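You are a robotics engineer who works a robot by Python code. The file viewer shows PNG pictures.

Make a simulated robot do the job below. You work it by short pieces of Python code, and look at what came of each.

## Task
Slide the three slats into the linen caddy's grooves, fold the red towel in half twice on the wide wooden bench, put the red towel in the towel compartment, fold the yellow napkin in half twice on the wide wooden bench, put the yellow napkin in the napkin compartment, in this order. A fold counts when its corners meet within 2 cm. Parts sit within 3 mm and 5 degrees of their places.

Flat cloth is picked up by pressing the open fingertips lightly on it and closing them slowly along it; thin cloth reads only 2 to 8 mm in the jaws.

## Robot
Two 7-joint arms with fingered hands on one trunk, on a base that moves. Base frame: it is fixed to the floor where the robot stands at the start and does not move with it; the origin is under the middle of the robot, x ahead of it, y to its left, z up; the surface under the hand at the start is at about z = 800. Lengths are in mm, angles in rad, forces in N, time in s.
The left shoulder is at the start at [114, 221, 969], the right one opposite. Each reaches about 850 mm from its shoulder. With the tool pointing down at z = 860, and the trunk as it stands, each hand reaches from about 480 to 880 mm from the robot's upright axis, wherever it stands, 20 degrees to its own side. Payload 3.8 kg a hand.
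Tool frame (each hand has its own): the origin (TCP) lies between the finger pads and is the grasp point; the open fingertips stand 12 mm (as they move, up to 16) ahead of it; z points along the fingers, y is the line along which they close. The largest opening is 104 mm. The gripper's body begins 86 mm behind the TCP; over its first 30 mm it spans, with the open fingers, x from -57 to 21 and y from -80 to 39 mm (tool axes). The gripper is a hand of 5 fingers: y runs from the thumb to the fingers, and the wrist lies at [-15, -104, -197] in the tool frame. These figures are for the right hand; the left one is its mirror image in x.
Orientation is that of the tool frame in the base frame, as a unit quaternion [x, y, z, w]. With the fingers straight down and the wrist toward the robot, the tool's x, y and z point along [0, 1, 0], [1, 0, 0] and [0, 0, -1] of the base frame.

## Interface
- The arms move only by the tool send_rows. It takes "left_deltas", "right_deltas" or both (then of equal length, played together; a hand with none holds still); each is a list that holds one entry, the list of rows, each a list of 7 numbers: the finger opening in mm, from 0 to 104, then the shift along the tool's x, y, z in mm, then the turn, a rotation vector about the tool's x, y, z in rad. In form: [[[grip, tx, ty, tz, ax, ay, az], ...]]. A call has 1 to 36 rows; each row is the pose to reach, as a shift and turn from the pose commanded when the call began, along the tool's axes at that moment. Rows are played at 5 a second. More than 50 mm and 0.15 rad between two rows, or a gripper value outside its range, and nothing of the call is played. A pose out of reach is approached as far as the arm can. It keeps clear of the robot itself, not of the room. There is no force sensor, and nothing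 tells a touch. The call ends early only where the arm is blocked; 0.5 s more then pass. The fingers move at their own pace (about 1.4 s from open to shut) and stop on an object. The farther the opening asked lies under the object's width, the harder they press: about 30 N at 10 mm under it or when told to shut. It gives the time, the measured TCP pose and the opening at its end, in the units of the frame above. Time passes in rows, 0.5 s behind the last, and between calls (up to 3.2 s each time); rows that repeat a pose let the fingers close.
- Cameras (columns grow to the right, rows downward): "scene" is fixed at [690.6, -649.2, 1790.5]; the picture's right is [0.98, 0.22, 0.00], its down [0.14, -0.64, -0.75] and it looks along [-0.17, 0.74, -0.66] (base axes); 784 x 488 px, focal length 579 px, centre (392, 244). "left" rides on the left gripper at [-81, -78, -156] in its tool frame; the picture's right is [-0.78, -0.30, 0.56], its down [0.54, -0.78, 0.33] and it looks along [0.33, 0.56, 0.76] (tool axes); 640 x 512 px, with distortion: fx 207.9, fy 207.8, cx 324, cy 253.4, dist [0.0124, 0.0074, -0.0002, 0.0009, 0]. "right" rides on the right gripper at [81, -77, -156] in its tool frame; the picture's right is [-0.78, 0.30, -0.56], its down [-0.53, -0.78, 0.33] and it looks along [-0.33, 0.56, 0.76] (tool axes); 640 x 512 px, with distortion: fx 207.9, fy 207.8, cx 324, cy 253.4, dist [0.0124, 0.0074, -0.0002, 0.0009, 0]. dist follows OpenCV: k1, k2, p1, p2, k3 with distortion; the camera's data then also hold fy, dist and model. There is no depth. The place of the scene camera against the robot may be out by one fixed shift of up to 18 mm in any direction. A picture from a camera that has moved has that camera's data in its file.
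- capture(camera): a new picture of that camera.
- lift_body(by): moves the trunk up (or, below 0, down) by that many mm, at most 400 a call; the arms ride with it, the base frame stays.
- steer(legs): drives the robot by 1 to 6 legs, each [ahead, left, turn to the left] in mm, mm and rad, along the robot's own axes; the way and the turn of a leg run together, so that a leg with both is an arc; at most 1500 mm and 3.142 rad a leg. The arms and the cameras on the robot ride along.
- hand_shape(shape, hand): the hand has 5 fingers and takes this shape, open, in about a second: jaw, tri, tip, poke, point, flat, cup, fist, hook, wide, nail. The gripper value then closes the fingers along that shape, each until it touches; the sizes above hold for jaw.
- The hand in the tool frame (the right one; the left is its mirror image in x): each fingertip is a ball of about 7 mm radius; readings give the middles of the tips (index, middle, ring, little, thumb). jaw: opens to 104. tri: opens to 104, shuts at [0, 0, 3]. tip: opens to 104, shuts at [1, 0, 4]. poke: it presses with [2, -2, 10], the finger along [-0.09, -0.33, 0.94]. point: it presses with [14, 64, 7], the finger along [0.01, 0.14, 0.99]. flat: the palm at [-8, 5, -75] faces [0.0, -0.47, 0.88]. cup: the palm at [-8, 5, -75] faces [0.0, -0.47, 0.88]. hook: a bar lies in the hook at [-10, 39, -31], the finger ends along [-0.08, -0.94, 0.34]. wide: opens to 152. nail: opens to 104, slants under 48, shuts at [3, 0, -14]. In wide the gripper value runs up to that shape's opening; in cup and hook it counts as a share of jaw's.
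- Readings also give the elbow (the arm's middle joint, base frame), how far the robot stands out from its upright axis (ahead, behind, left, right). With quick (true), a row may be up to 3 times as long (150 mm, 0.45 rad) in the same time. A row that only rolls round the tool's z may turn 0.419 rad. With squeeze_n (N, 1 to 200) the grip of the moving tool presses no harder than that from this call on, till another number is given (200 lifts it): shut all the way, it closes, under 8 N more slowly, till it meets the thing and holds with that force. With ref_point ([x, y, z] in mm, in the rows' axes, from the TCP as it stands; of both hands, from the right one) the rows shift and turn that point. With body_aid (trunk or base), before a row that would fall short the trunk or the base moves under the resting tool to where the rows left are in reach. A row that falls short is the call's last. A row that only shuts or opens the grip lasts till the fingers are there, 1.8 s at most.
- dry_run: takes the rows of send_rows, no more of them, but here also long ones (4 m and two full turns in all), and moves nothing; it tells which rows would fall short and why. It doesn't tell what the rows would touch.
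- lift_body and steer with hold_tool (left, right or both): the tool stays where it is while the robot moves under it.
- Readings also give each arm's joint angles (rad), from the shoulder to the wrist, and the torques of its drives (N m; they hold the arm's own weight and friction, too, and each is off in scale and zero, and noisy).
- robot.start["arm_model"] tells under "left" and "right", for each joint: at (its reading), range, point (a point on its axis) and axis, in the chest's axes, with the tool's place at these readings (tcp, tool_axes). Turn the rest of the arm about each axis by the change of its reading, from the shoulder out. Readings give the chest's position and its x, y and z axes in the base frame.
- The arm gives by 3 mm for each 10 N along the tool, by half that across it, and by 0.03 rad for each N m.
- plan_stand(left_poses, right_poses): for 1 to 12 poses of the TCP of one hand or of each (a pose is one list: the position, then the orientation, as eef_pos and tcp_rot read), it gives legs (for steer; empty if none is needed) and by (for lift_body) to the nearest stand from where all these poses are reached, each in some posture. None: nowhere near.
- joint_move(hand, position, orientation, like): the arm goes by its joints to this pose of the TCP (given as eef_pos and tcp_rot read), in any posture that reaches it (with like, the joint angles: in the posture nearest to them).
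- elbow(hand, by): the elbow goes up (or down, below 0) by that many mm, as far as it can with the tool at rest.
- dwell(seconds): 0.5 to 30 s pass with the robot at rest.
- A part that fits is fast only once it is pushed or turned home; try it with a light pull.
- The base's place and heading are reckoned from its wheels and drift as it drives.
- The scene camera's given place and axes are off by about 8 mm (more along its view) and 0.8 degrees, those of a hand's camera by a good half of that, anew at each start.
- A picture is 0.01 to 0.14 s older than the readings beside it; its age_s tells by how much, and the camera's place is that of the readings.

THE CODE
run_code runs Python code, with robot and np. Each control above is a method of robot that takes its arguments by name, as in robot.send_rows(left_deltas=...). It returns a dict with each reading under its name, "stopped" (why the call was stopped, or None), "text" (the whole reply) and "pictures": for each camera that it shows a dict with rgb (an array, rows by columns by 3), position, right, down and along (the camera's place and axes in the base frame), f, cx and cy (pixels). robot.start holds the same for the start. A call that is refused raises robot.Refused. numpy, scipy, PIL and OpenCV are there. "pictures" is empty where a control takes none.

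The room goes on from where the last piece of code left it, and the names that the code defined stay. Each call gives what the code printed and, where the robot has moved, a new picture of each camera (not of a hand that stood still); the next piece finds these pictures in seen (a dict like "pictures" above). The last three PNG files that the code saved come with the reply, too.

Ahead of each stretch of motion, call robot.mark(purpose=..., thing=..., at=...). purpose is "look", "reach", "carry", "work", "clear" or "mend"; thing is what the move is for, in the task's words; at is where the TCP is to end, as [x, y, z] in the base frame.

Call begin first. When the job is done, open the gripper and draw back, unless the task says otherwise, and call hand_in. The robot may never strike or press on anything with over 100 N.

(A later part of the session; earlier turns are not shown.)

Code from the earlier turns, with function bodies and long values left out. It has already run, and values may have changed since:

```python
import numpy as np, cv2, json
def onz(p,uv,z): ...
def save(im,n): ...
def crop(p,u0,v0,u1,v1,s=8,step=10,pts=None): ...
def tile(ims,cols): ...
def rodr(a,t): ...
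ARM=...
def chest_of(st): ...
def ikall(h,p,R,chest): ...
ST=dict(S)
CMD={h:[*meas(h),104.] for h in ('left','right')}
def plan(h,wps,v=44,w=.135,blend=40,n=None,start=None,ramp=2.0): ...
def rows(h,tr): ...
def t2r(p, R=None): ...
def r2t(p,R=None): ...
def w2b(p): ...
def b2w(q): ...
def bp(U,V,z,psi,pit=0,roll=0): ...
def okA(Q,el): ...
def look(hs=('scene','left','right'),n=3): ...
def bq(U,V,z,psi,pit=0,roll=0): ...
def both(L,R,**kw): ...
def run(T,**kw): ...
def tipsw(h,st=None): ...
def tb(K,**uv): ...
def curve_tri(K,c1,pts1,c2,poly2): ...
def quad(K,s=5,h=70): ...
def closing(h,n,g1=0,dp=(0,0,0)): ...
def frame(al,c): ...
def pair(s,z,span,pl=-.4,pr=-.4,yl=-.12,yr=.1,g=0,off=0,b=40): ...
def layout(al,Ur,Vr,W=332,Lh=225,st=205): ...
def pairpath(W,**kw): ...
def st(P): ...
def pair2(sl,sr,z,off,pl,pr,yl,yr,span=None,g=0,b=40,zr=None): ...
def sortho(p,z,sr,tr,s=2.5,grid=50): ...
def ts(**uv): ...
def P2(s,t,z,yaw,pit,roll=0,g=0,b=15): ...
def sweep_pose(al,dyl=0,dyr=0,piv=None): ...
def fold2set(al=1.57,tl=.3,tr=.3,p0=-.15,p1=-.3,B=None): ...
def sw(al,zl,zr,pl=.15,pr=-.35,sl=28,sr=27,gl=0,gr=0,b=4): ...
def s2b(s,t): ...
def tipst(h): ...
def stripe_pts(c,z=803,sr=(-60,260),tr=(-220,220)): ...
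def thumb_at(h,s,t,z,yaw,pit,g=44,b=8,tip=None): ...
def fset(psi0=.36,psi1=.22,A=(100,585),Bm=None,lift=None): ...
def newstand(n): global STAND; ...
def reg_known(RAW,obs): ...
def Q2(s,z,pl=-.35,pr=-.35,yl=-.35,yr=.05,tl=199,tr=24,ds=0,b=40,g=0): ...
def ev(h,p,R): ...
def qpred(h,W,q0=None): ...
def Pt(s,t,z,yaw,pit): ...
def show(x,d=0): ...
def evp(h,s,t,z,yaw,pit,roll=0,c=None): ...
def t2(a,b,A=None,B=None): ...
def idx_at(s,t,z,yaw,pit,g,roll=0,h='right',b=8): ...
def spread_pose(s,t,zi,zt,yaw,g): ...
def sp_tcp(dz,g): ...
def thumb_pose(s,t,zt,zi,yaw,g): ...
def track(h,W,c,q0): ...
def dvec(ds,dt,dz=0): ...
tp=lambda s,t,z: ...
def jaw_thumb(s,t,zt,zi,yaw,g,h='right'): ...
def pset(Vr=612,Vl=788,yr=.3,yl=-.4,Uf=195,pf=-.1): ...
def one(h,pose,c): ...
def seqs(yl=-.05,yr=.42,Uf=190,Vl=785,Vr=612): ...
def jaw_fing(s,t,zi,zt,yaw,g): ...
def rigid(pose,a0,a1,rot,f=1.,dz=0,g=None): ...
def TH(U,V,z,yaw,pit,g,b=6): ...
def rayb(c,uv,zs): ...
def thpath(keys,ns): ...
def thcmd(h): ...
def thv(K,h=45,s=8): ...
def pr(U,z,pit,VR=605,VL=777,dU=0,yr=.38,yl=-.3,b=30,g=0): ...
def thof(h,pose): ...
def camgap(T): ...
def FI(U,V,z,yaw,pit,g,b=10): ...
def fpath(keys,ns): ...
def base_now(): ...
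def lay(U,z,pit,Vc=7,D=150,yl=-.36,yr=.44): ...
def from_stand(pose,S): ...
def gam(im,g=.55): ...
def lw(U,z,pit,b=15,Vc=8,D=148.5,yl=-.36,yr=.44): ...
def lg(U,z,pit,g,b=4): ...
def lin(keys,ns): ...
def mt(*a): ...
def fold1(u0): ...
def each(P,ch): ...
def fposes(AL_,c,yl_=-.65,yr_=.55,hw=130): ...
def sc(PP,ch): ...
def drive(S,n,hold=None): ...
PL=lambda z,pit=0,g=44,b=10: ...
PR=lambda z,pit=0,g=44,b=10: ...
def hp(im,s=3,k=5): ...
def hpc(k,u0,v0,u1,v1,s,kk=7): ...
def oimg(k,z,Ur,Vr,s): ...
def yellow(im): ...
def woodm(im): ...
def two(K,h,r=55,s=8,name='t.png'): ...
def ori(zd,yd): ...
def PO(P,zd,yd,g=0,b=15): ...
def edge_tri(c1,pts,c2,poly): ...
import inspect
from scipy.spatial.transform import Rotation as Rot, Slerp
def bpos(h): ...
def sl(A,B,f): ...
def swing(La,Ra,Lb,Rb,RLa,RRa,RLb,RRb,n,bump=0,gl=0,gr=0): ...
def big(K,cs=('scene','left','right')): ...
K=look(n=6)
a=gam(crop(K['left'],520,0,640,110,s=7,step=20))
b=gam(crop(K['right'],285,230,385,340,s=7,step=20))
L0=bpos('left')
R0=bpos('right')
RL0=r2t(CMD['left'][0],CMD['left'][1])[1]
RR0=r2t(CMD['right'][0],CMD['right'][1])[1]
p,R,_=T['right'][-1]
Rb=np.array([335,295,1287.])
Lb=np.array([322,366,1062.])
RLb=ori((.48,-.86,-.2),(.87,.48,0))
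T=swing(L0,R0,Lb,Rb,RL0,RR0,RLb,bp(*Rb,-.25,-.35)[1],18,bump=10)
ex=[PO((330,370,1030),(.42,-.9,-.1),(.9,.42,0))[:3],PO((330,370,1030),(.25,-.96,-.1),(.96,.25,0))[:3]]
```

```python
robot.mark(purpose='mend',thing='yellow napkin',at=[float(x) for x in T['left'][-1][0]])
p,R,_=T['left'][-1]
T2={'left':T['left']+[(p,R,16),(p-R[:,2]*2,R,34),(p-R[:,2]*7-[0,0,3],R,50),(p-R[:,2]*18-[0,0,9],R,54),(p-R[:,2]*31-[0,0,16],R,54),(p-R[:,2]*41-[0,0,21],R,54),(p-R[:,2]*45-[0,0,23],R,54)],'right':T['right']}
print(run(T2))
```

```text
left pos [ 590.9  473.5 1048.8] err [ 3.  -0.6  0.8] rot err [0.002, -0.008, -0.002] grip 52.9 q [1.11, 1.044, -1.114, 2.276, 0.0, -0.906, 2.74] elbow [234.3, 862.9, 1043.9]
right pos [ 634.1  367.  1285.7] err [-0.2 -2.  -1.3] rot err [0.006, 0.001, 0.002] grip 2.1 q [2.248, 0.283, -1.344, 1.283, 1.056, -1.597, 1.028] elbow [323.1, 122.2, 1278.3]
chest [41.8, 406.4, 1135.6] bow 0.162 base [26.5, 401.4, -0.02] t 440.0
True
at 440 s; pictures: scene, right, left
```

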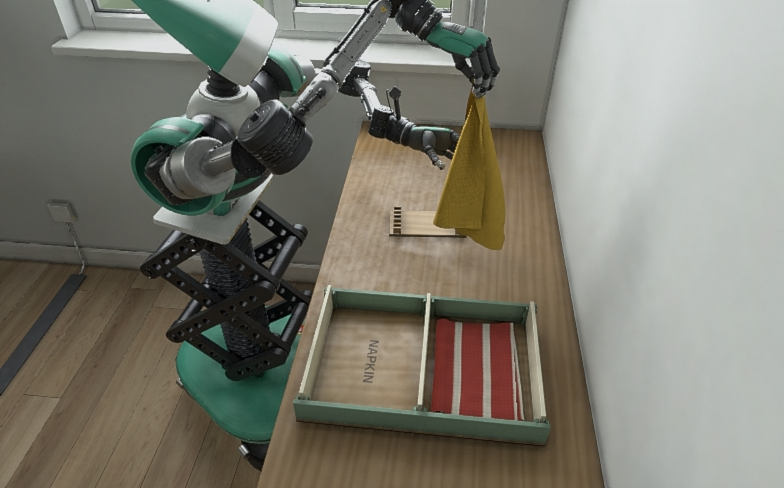

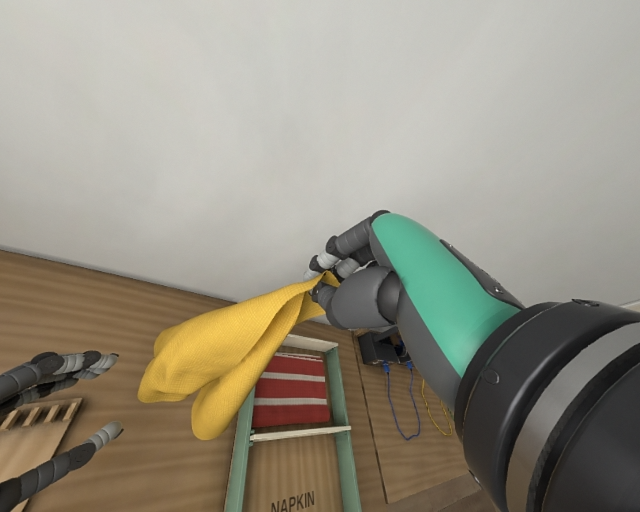

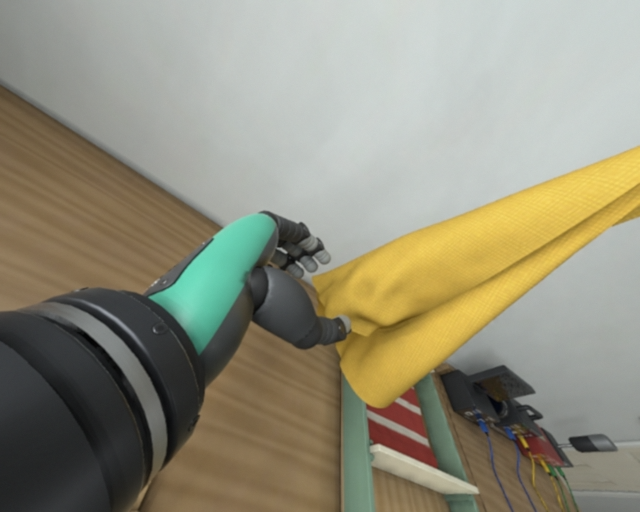

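```python
K=look(n=4);big(K)
```

```text
at 444 s; pictures: s.png, l.png, r.png
```

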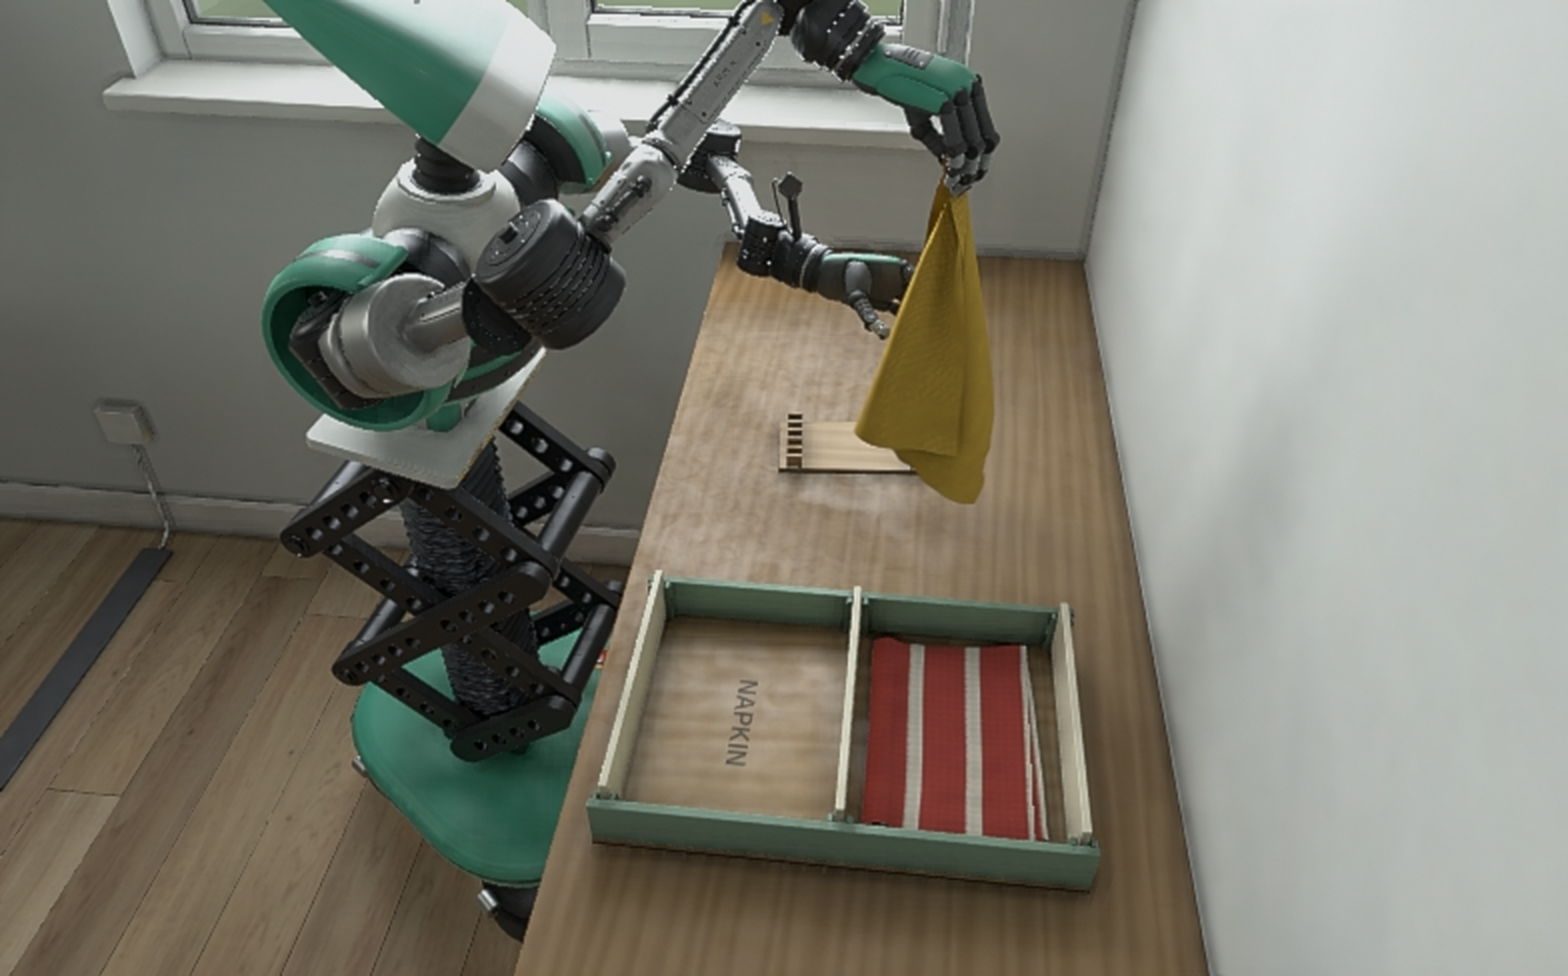

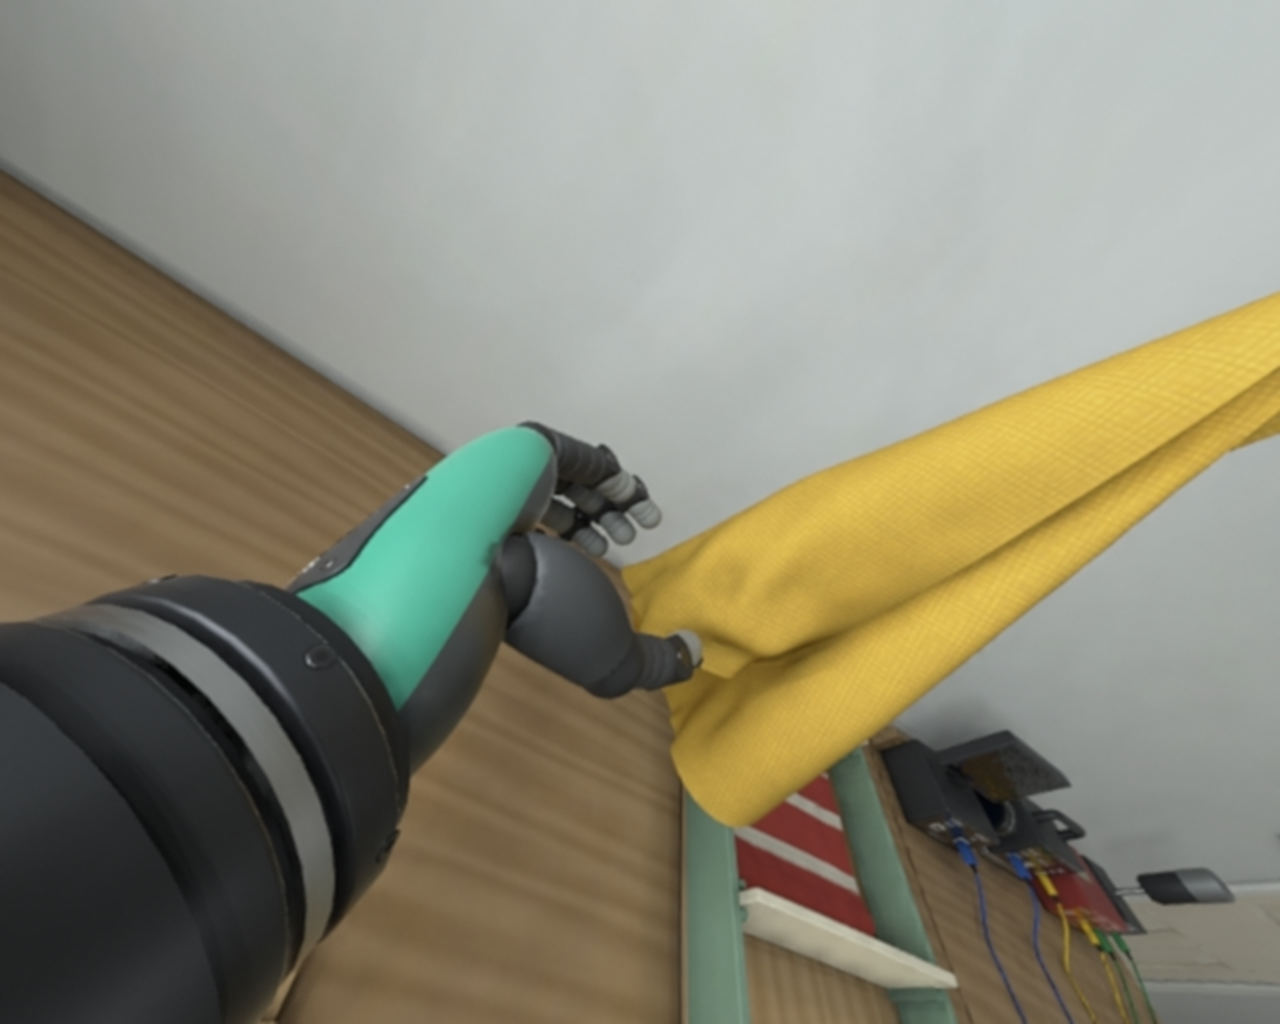

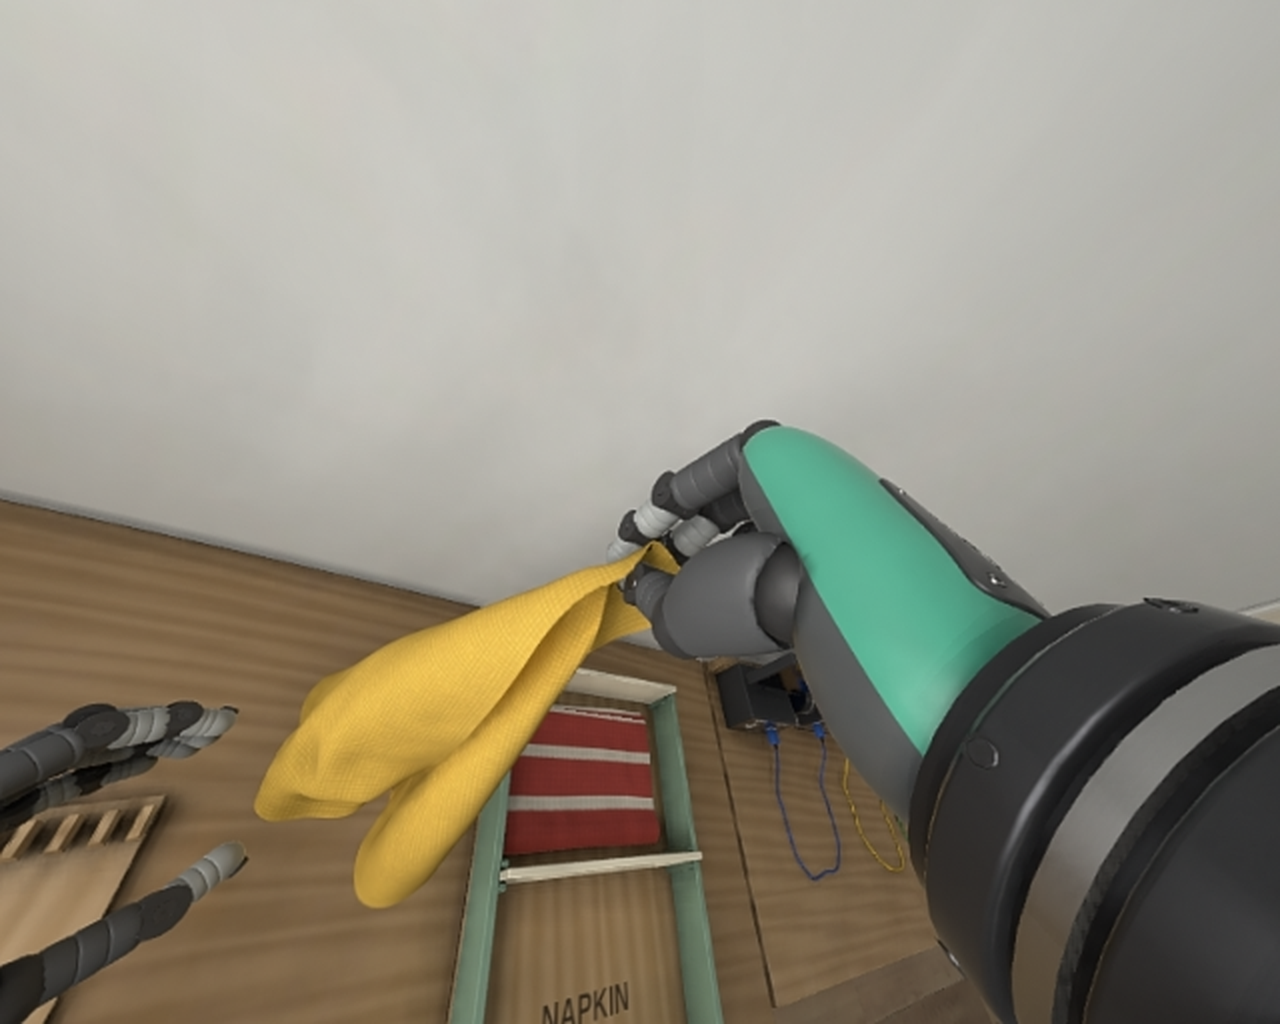

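```python
K=look(n=8)
save(gam(crop(K['left'],295,230,475,420,s=6,step=20),1.0),'t.png')
save(gam(crop(K['right'],120,270,340,450,s=6,step=20),1.0),'u.png')
save(gam(crop(K['scene'],415,80,515,260,s=6,step=20),.6),'v.png')
```

```text
at 448 s; pictures: t.png, u.png, v.png
```

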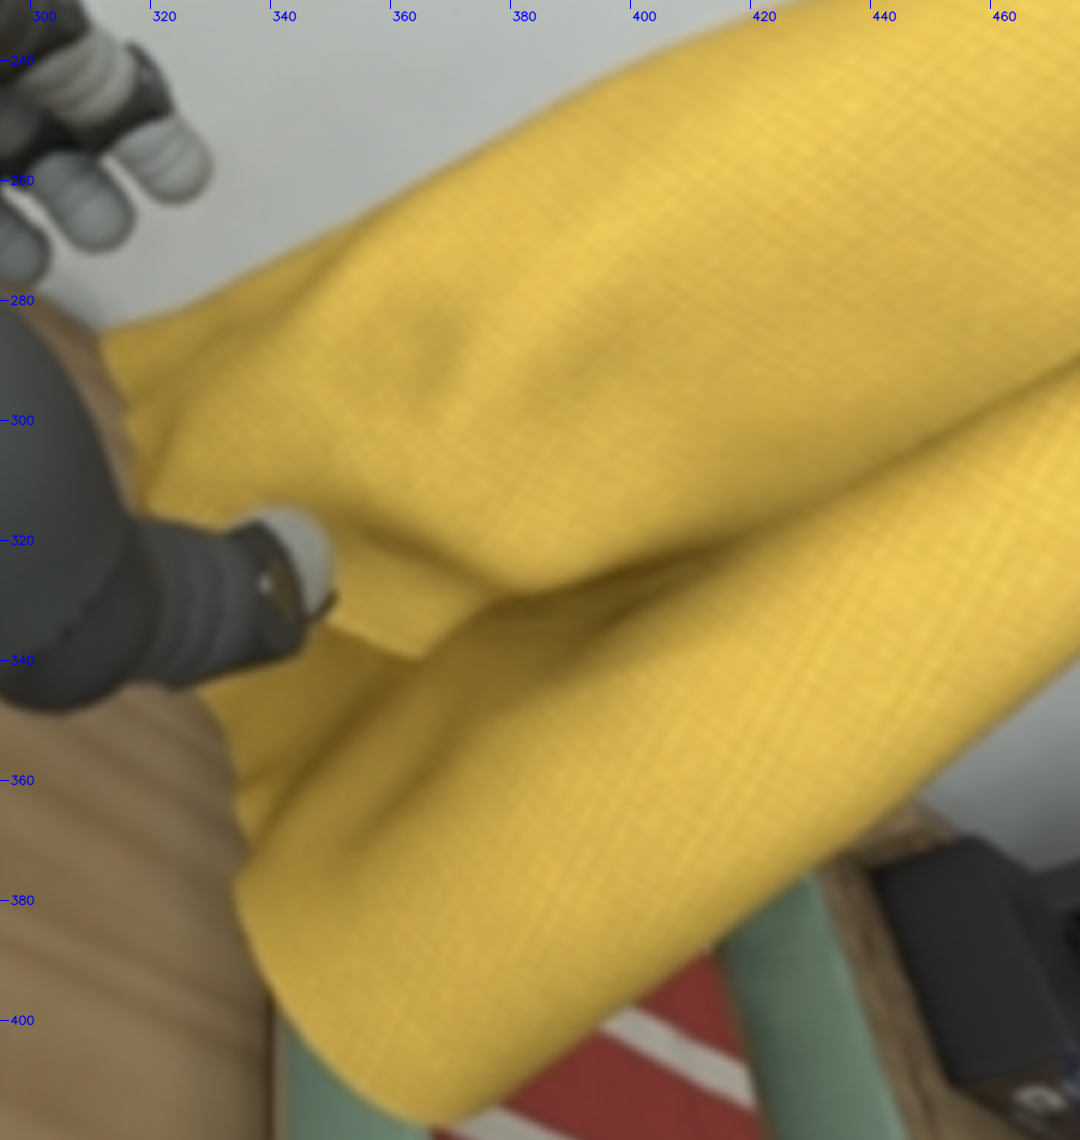

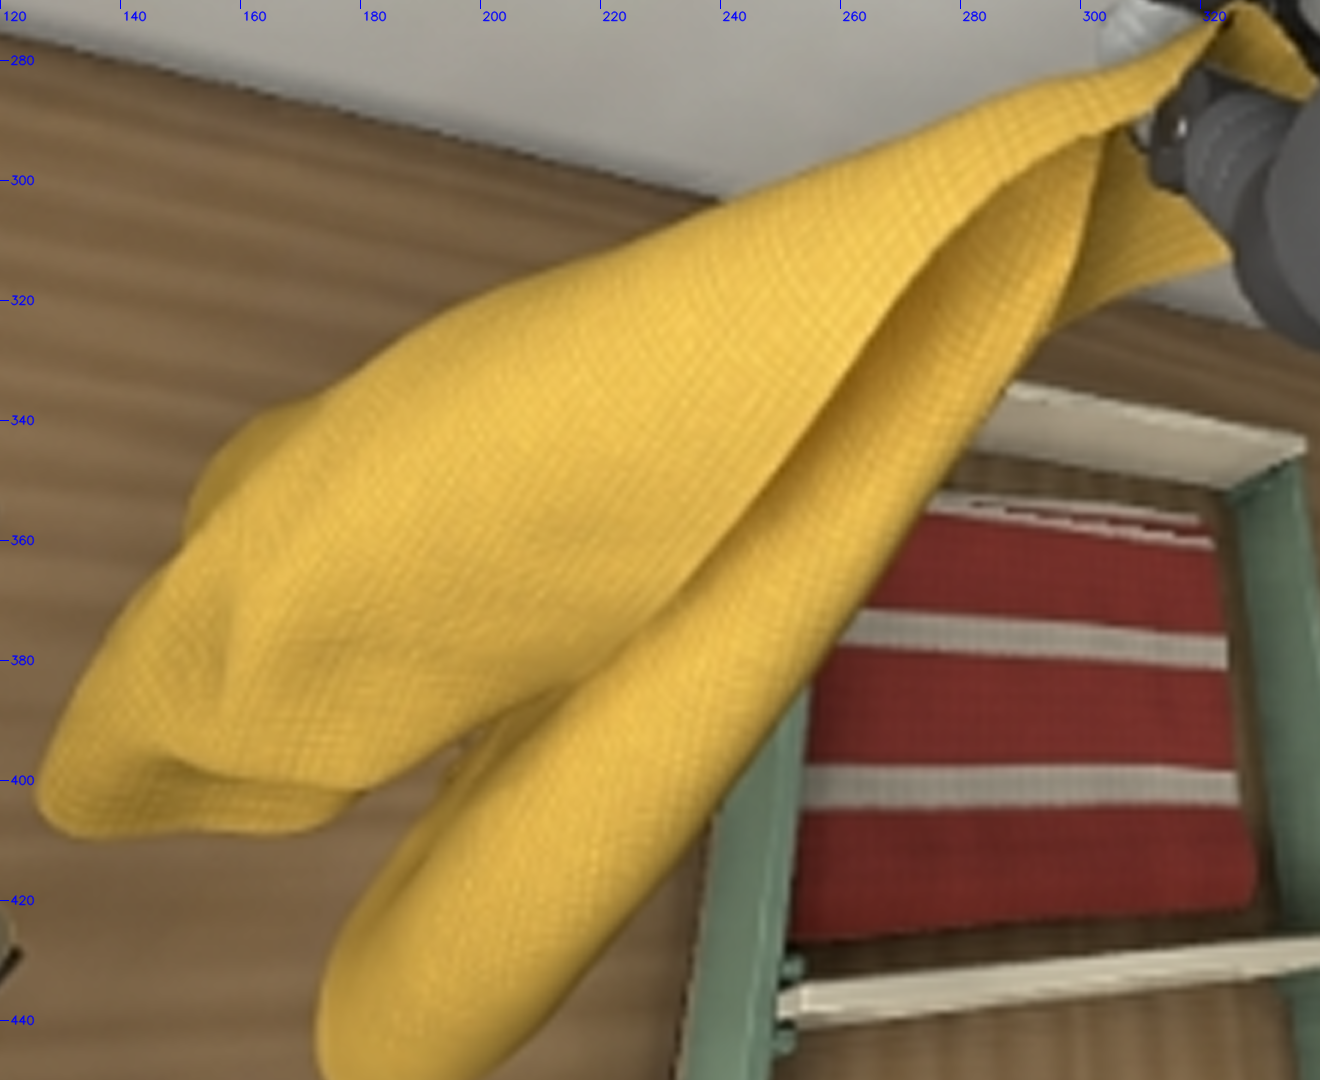

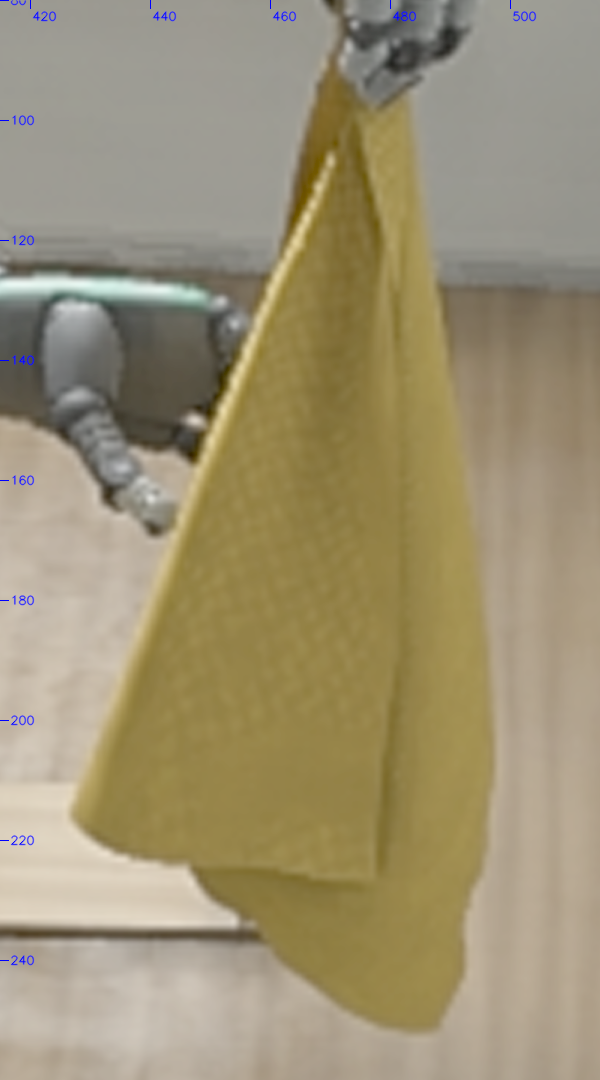

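```python
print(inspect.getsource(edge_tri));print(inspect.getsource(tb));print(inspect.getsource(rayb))
poly=[(322,276),(305,291),(283,304),(268,322),(250,347),(232,368),(215,383),(196,393),(181,402),(173,408),(160,408),(135,409),(127,403)]
pts=[(560,247),(475,290),(440,308),(420,318),(400,324),(380,329),(372,332),(364.5,339.5),(350,334),(333,318),(320,312)]
print(edge_tri(K['left'],pts,K['right'],poly))
for X in [(364.5,339.5),(380,329),(320,312),(311,286),(334,378),(368,418)]:
    print(X,[ [int(v) for v in w2b(r2t(onz(K['left'],X,z)))] if False else None for z in []])
print(rayb(K['left'],(364.5,339.5),[1040,1020,1000,980,960]))
```

```text
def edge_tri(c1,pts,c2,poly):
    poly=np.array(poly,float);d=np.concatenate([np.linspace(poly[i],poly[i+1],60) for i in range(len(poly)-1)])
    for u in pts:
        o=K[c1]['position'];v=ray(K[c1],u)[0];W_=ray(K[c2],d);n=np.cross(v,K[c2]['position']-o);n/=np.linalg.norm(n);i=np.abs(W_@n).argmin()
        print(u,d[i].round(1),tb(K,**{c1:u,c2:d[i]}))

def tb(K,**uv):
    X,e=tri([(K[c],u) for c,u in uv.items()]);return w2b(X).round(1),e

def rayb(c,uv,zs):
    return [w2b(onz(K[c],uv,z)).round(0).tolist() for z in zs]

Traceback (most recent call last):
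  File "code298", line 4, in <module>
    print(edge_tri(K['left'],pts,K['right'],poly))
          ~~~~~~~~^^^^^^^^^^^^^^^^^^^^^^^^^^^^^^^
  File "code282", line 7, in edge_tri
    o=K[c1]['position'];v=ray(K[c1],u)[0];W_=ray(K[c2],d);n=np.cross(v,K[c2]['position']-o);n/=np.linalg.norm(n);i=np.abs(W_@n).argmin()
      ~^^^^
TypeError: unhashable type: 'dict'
at 448 s; pictures: none, as the robot has not moved
```

```python
edge_tri('left',pts,'right',poly)
print(rayb('left',(364.5,339.5),[1040,1020,1000,980,960]))
print('lobe',rayb('left',(368,418),[1020,1000,980,960]),rayb('scene',(427,216),[1020,1000,980,960]),rayb('right',(188,453),[1020,1000,980,960]))
print(tb(K,left=(368,418),scene=(428,218),right=(188,453)))
print('other corner',rayb('scene',(477.5,227),[1020,1000,980,960]))
print('tail',rayb('scene',(486,252),[900,880,860]),rayb('left',(311,286),[900,880,860]))
print(bpos('left'),w2b(K['left']['position']),w2b(K['right']['position']))
```

```text
(560, 247) [215. 383.] (array([ 283.6,  336.3, 1190.4]), [[-0.0, -0.0], [0.0, 0.0]])
(475, 290) [215. 383.] (array([ 295.9,  321. , 1137.1]), [[-0.2, -0.3], [0.1, 0.2]])
(440, 308) [215. 383.] (array([ 303.8,  311.3, 1103. ]), [[-0.3, -0.4], [0.1, 0.3]])
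(420, 318) [215. 383.] (array([ 309.6,  304.4, 1078.5]), [[-0.2, -0.3], [0.1, 0.2]])
(400, 324) [232.3 367.6] (array([ 341. ,  272.1, 1036.9]), [[-0.0, -0.0], [0.0, 0.0]])
(380, 329) [170.4 408. ] (array([ 289.3,  340.9, 1053.3]), [[-0.0, -0.0], [0.0, 0.0]])
(372, 332) [244.8 353.1] (array([394.6, 223.1, 952.4]), [[-0.0, -0.0], [0.0, 0.0]])
(364.5, 339.5) [183.  400.8] (array([ 302.3,  323.3, 1018.2]), [[0.0, 0.0], [-0.0, -0.0]])
(350, 334) [157.9 408.1] (array([ 294.8,  349.2, 1021.4]), [[-0.0, -0.0], [0.0, 0.0]])
(333, 318) [131.2 406.2] (array([ 297.1,  376.6, 1025.5]), [[-0.0, -0.0], [0.0, 0.0]])
(320, 312) [127. 403.] (array([ 303.9,  383.5, 1014.4]), [[1.3, 2.3], [-1.4, -1.7]])
[[280.0, 349.0, 1040.0], [301.0, 325.0, 1020.0], [321.0, 302.0, 1000.0], [341.0, 278.0, 980.0], [361.0, 254.0, 960.0]]
lobe [[229.0, 331.0, 1020.0], [239.0, 308.0, 1000.0], [248.0, 285.0, 980.0], [258.0, 262.0, 960.0]] [[254.0, 230.0, 1020.0], [253.0, 255.0, 1000.0], [252.0, 281.0, 980.0], [251.0, 306.0, 960.0]] [[250.0, 301.0, 1020.0], [251.0, 296.0, 1000.0], [252.0, 291.0, 980.0], [253.0, 286.0, 960.0]]
(array([252.2, 284.4, 974.2]), [[-4.3, -3.0], [-1.0, -1.0], [3.9, -0.7]])
other corner [[359.0, 206.0, 1020.0], [361.0, 230.0, 1000.0], [363.0, 255.0, 980.0], [365.0, 279.0, 960.0]]
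tail [[390.0, 266.0, 900.0], [392.0, 289.0, 880.0], [395.0, 311.0, 860.0]] [[470.0, 333.0, 900.0], [494.0, 321.0, 880.0], [518.0, 309.0, 860.0]]
[ 300.51  404.51 1047.96] [ 162.31  486.66 1156.1 ] [ 233.38  397.14 1404.91]
at 448 s; pictures: none, as the robot has not moved
```

```python
print(tb(K,left=(364.5,339.5),right=(173,408)),tb(K,left=(380,329),right=(181,402)),tb(K,left=(345,312),right=(147,396)))
print([k for k in ST.keys()])
```

```text
(array([ 293.4,  333.7, 1027. ]), [[-0.0, -0.0], [0.0, 0.0]]) (array([ 296.7,  331.1, 1046.9]), [[0.5, 0.8], [-0.3, -0.6]]) (array([ 305.6,  366.7, 1032.8]), [[0.3, 0.5], [-0.2, -0.4]])
['stopped', 'text', 'time', 'left_eef_pos', 'left_tcp_rot', 'left_grip_width', 'left_shape', 'left_fingertips', 'left_joint angles', 'left_joint torques', 'left_elbow', 'right_eef_pos', 'right_tcp_rot', 'right_grip_width', 'right_shape', 'right_fingertips', 'right_joint angles', 'right_joint torques', 'right_elbow', 'trunk travel left (down, up)', 'robot x, y, heading', 'stands out', 'chest position', 'chest axes', 'pictures', 'arm_model', "left joints allow a turn about the tool's z of", "right joints allow a turn about the tool's z of", 'stopped in row 11 (right hand)', 'stopped in row 12 (right hand)']
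at 448 s; pictures: none, as the robot has not moved
```

```python
ch=chest_of(ST)
qR=np.array(ST['right_joint angles']);qL=np.array(ST['left_joint angles'])
def near_m(h,p,R,q0,ch=ch,rad=1.6):
    Q,el=ikall(h,p,R,ch)
    if not len(Q): return -1,None
    lo,hi=ARM[h]['rng'].T;m=np.minimum(Q-lo,hi-Q);m[:,3]=np.minimum(Q[:,3]-.4,hi[3]-Q[:,3]);m=m.min(1)
    k=okA(Q,el)&(np.linalg.norm(Q[:,:6]-q0[:6],axis=1)<rad)
    if not k.any(): return -1,None
    i=np.where(k)[0][m[k].argmax()];return round(float(m[i]),2),Q[i].round(2)
for U,V,z in [(335,295,1287),(335,295,1240),(380,295,1250),(335,200,1290),(300,330,1250),(380,380,1290)]:
    for pit in (-.55,-.35):
        print((U,V,z),pit,[near_m('right',*bp(U,V,z,y,pit),qR)[0] for y in (-.6,-.8,-1.0,-1.2,-1.4,-1.6)])
def lp(P,az,tilt=-.15,roll=0):
    z=np.array([np.cos(az)*np.cos(tilt),np.sin(az)*np.cos(tilt),np.sin(tilt)]);y=np.array([-np.sin(az),np.cos(az),0]);return b2w(P),ori(z,y)@rodr([0,0,1],roll)
for P in [(335,350,1040),(335,350,1000),(380,350,1000),(335,255,1040),(380,435,1040)]:
    for tilt in (-.15,-.5):
        print(P,tilt,[near_m('left',*lp(P,az,tilt),qL,rad=2.5)[0] for az in (-.4,-.2,0,.2,.4,.6,.8)])
```

```text
(335, 295, 1287) -0.55 [0.41, 0.33, 0.17, -1, -1, -1]
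(335, 295, 1287) -0.35 [0.4, 0.31, 0.08, -1, -1, -1]
(335, 295, 1240) -0.55 [0.43, 0.35, 0.21, 0.03, -1, -1]
(335, 295, 1240) -0.35 [0.43, 0.36, 0.21, -1, -1, -1]
(380, 295, 1250) -0.55 [0.46, 0.3, 0.03, -1, -1, -1]
(380, 295, 1250) -0.35 [0.41, 0.24, -1, -1, -1, -1]
(335, 200, 1290) -0.55 [0.44, 0.36, 0.32, 0.21, -1, -1]
(335, 200, 1290) -0.35 [0.42, 0.35, 0.32, 0.14, -1, -1]
(300, 330, 1250) -0.55 [0.35, 0.28, 0.15, -1, -1, -1]
(300, 330, 1250) -0.35 [0.37, 0.3, 0.16, -1, -1, -1]
(380, 380, 1290) -0.55 [0.1, -1, -1, -1, -1, -1]
(380, 380, 1290) -0.35 [-1, -1, -1, -1, -1, -1]
(335, 350, 1040) -0.15 [0.47, 0.32, 0.2, 0.06, -1, -1, -1]
(335, 350, 1040) -0.5 [0.29, 0.2, 0.17, -1, -1, -1, -1]
(335, 350, 1000) -0.15 [0.42, 0.36, 0.21, 0.08, -1, -1, -1]
(335, 350, 1000) -0.5 [0.34, 0.27, 0.19, -1, -1, -1, -1]
(380, 350, 1000) -0.15 [0.45, 0.36, 0.24, 0.11, -1, -1, -1]
(380, 350, 1000) -0.5 [0.38, 0.26, 0.14, 0.04, -1, -1, -1]
(335, 255, 1040) -0.15 [0.33, 0.18, 0.04, -1, -1, -1, -1]
(335, 255, 1040) -0.5 [0.19, 0.07, -1, -1, -1, -1, -1]
(380, 435, 1040) -0.15 [0.57, 0.49, 0.35, 0.22, 0.09, -1, -1]
(380, 435, 1040) -0.5 [0.4, 0.31, 0.2, 0.15, -1, -1, -1]
at 448 s; pictures: none, as the robot has not moved
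```

```python
def LP(P,az,g,tilt=-.15,b=15): return (*t2r(*lp(P,az,tilt)),g,b)
Tl=plan('left',[LP((272,412,1035),-.6,50,-.17,b=25),LP((275,400,1016),-.05,44)],v=20,w=.1,n=12)
Tr=plan('right',[(*bq(335,295,1255,-.92,-.42),0,10)],v=20,w=.1,n=12)
T={'left':Tl,'right':Tr};print(camgap(T))
for h in T:
    for q in qpred(h,T[h][2::3]): print(h,q)
print([ (np.array(Rot.from_matrix(a[1].T@b[1]).magnitude()).round(3)) for a,b in zip(Tl[:-1],Tl[1:])])
robot.mark(purpose='mend',thing='yellow napkin',at=[float(x) for x in Tl[-1][0]])
print(run(T))
```

```text
270.16532265323247
left (array([ 1.1 ,  0.94, -1.17,  2.34, -0.14, -1.26,  2.81]), array([   9.,  807., 1024.]))
left (array([ 1.07,  0.69, -1.24,  2.31, -0.35, -1.73,  2.82]), array([ 35., 749., 988.]))
left (array([ 0.91,  0.36, -1.14,  2.09, -0.69, -1.97,  2.67]), array([ 28., 662., 931.]))
left (array([ 0.78,  0.13, -1.03,  1.9 , -0.99, -2.  ,  2.58]), array([  1., 599., 900.]))
right (array([ 2.25,  0.22, -1.36,  1.25,  0.98, -1.69,  1.12]), array([   4.,  105., 1278.]))
right (array([ 2.29,  0.13, -1.46,  1.16,  0.96, -1.79,  1.27]), array([   5.,  133., 1287.]))
right (array([ 2.31,  0.01, -1.55,  1.03,  0.96, -1.88,  1.38]), array([   6.,  168., 1289.]))
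right (array([ 2.28, -0.08, -1.55,  0.9 ,  0.89, -1.96,  1.42]), array([  11.,  194., 1281.]))
[np.float64(0.076), np.float64(0.101), np.float64(0.101), np.float64(0.101), np.float64(0.101), np.float64(0.101), np.float64(0.101), np.float64(0.101), np.float64(0.101), np.float64(0.076), np.float64(0.025)]
left pos [ 565.1  467.3 1016.3] err [2.  0.5 0.3] rot err [0.0, 0.0, -0.003] grip 45.0 q [0.695, 0.068, -0.948, 1.897, -1.087, -1.908, 2.524] elbow [252.3, 616.1, 883.0]
right pos [ 634.2  367.4 1253.7] err [-0.1 -1.6 -1.3] rot err [0.003, -0.0, -0.0] grip 1.9 q [2.299, -0.075, -1.574, 0.913, 0.927, -1.95, 1.435] elbow [317.3, 231.6, 1285.0]
chest [40.9, 405.2, 1134.5] bow 0.163 base [26.5, 401.4, -0.02] t 450.9
True
at 451 s; pictures: scene, right, left
```

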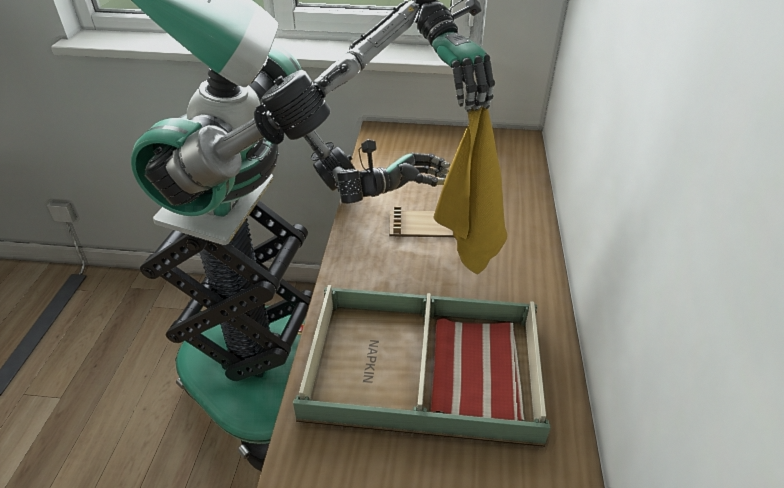

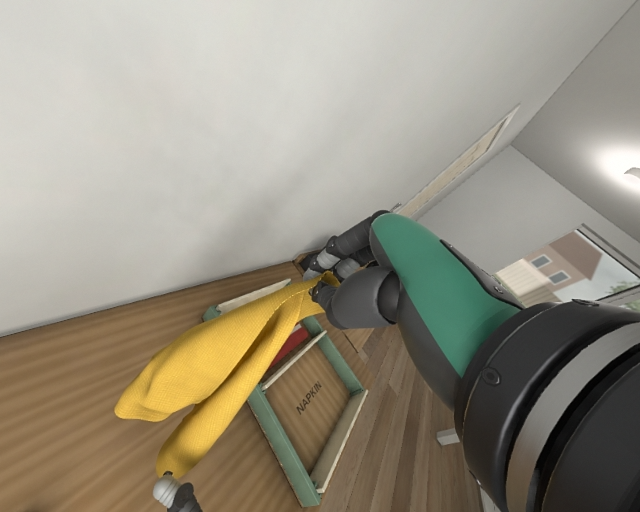

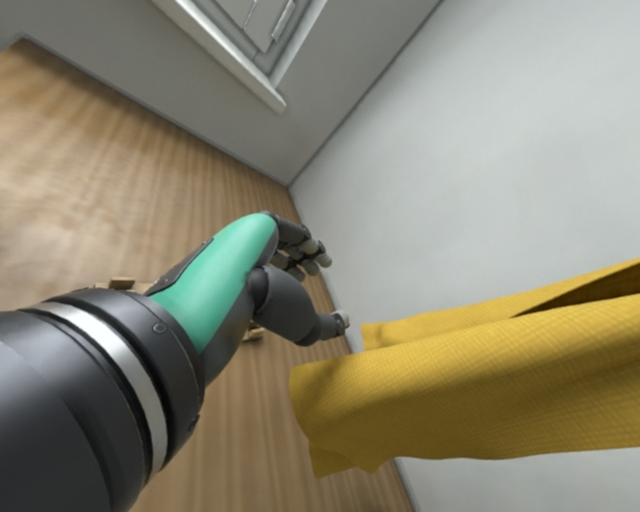

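```python
K=look(n=6);big(K)
```

```text
at 451 s; pictures: s.png, l.png, r.png
```

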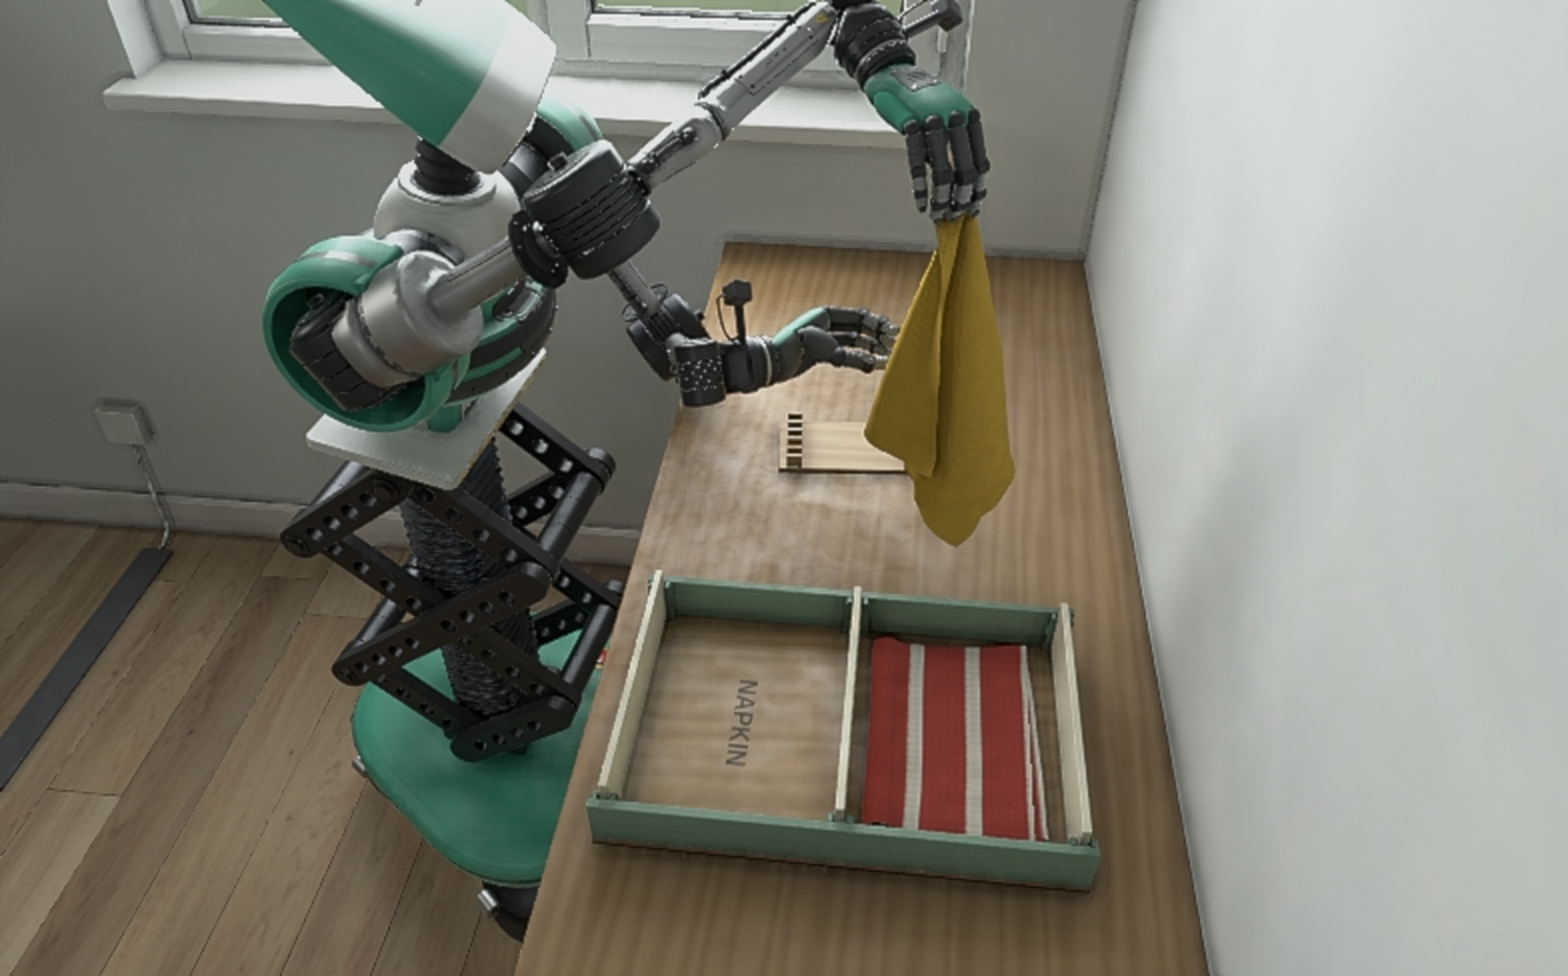

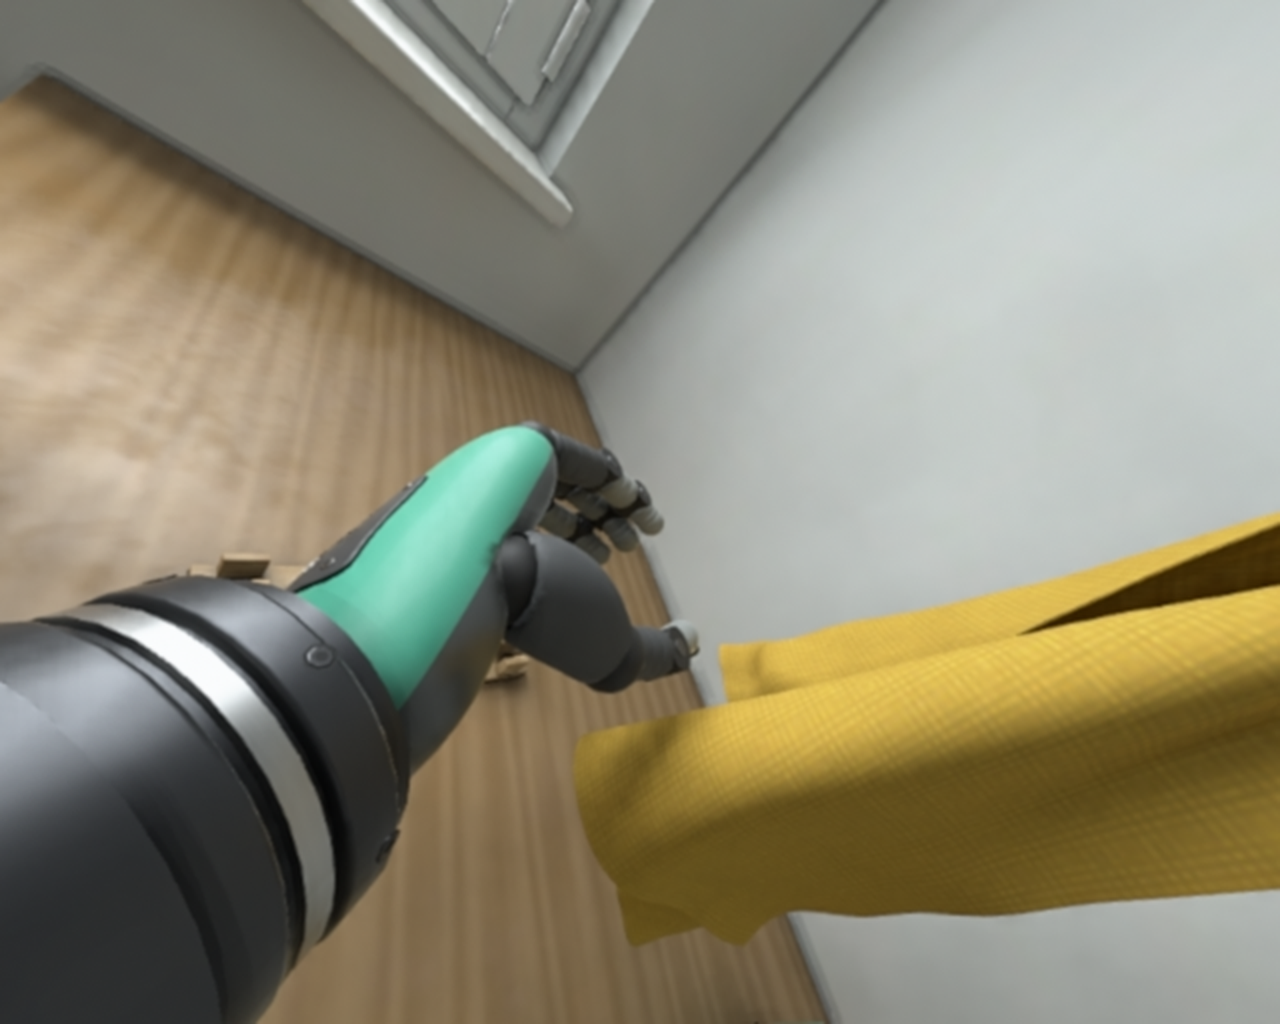

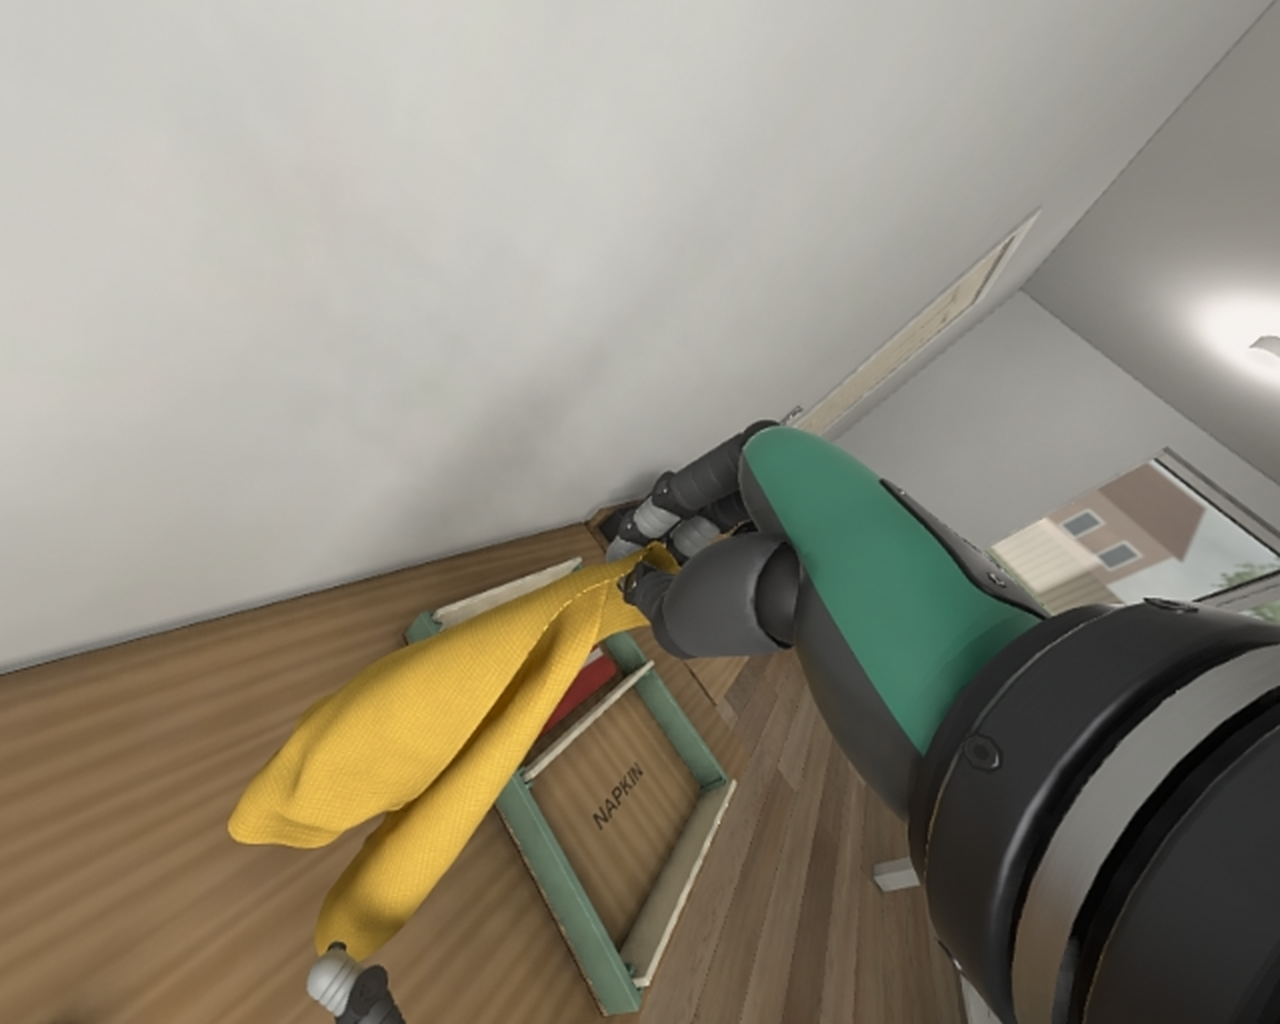

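```python
save(gam(crop(K['right'],100,330,250,512,s=6,step=20),1.0),'u.png')
save(gam(crop(K['left'],280,260,560,480,s=5,step=20),.8),'t.png')
for n,uv in dict(corner=(163,421),crease=(171,414),e2=(185,407),e3=(203,402),fold=(115,414),hem=(140,421),lobe=(165,478)).items():
    print(n,rayb('right',uv,[1060,1015,995,960]))
print(tb(K,left=(361,323),right=(116,416)))
print(tb(K,left=(290,372),right=(163,476)),tb(K,right=(168,479),scene=(433,217)))
print([w2b(r2t(np.array(t))).round() for t in ST['left_fingertips']]);print(w2b(r2t(np.array(ST['left_elbow']))))
```

```text
corner [[329.0, 367.0, 1060.0], [331.0, 355.0, 1015.0], [332.0, 350.0, 995.0], [334.0, 341.0, 960.0]]
crease [[330.0, 359.0, 1060.0], [333.0, 347.0, 1015.0], [334.0, 341.0, 995.0], [335.0, 331.0, 960.0]]
e2 [[328.0, 348.0, 1060.0], [330.0, 333.0, 1015.0], [331.0, 327.0, 995.0], [332.0, 316.0, 960.0]]
e3 [[321.0, 332.0, 1060.0], [321.0, 315.0, 1015.0], [322.0, 308.0, 995.0], [322.0, 295.0, 960.0]]
fold [[360.0, 393.0, 1060.0], [366.0, 385.0, 1015.0], [369.0, 381.0, 995.0], [374.0, 375.0, 960.0]]
hem [[342.0, 380.0, 1060.0], [346.0, 371.0, 1015.0], [348.0, 367.0, 995.0], [351.0, 359.0, 960.0]]
lobe [[288.0, 378.0, 1060.0], [284.0, 369.0, 1015.0], [282.0, 364.0, 995.0], [279.0, 357.0, 960.0]]
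(array([368.9, 378.1, 979.6]), [[-0.3, -0.3], [0.6, -0.5]])
(array([280.4, 351.8, 933.6]), [[0.0, 0.0], [-0.0, 0.0]]) (array([268.5, 347. , 925.2]), [[1.1, 3.6], [1.8, 0.3]])
[array([-339.,   27.,    4.]), array([-322.,   26.,    4.]), array([-305.,   26.,    2.]), array([-290.,   25.,  -13.]), array([-339.,  -32.,    3.])]
[-17.4  582.74 883.  ]
at 451 s; pictures: u.png, t.png
```

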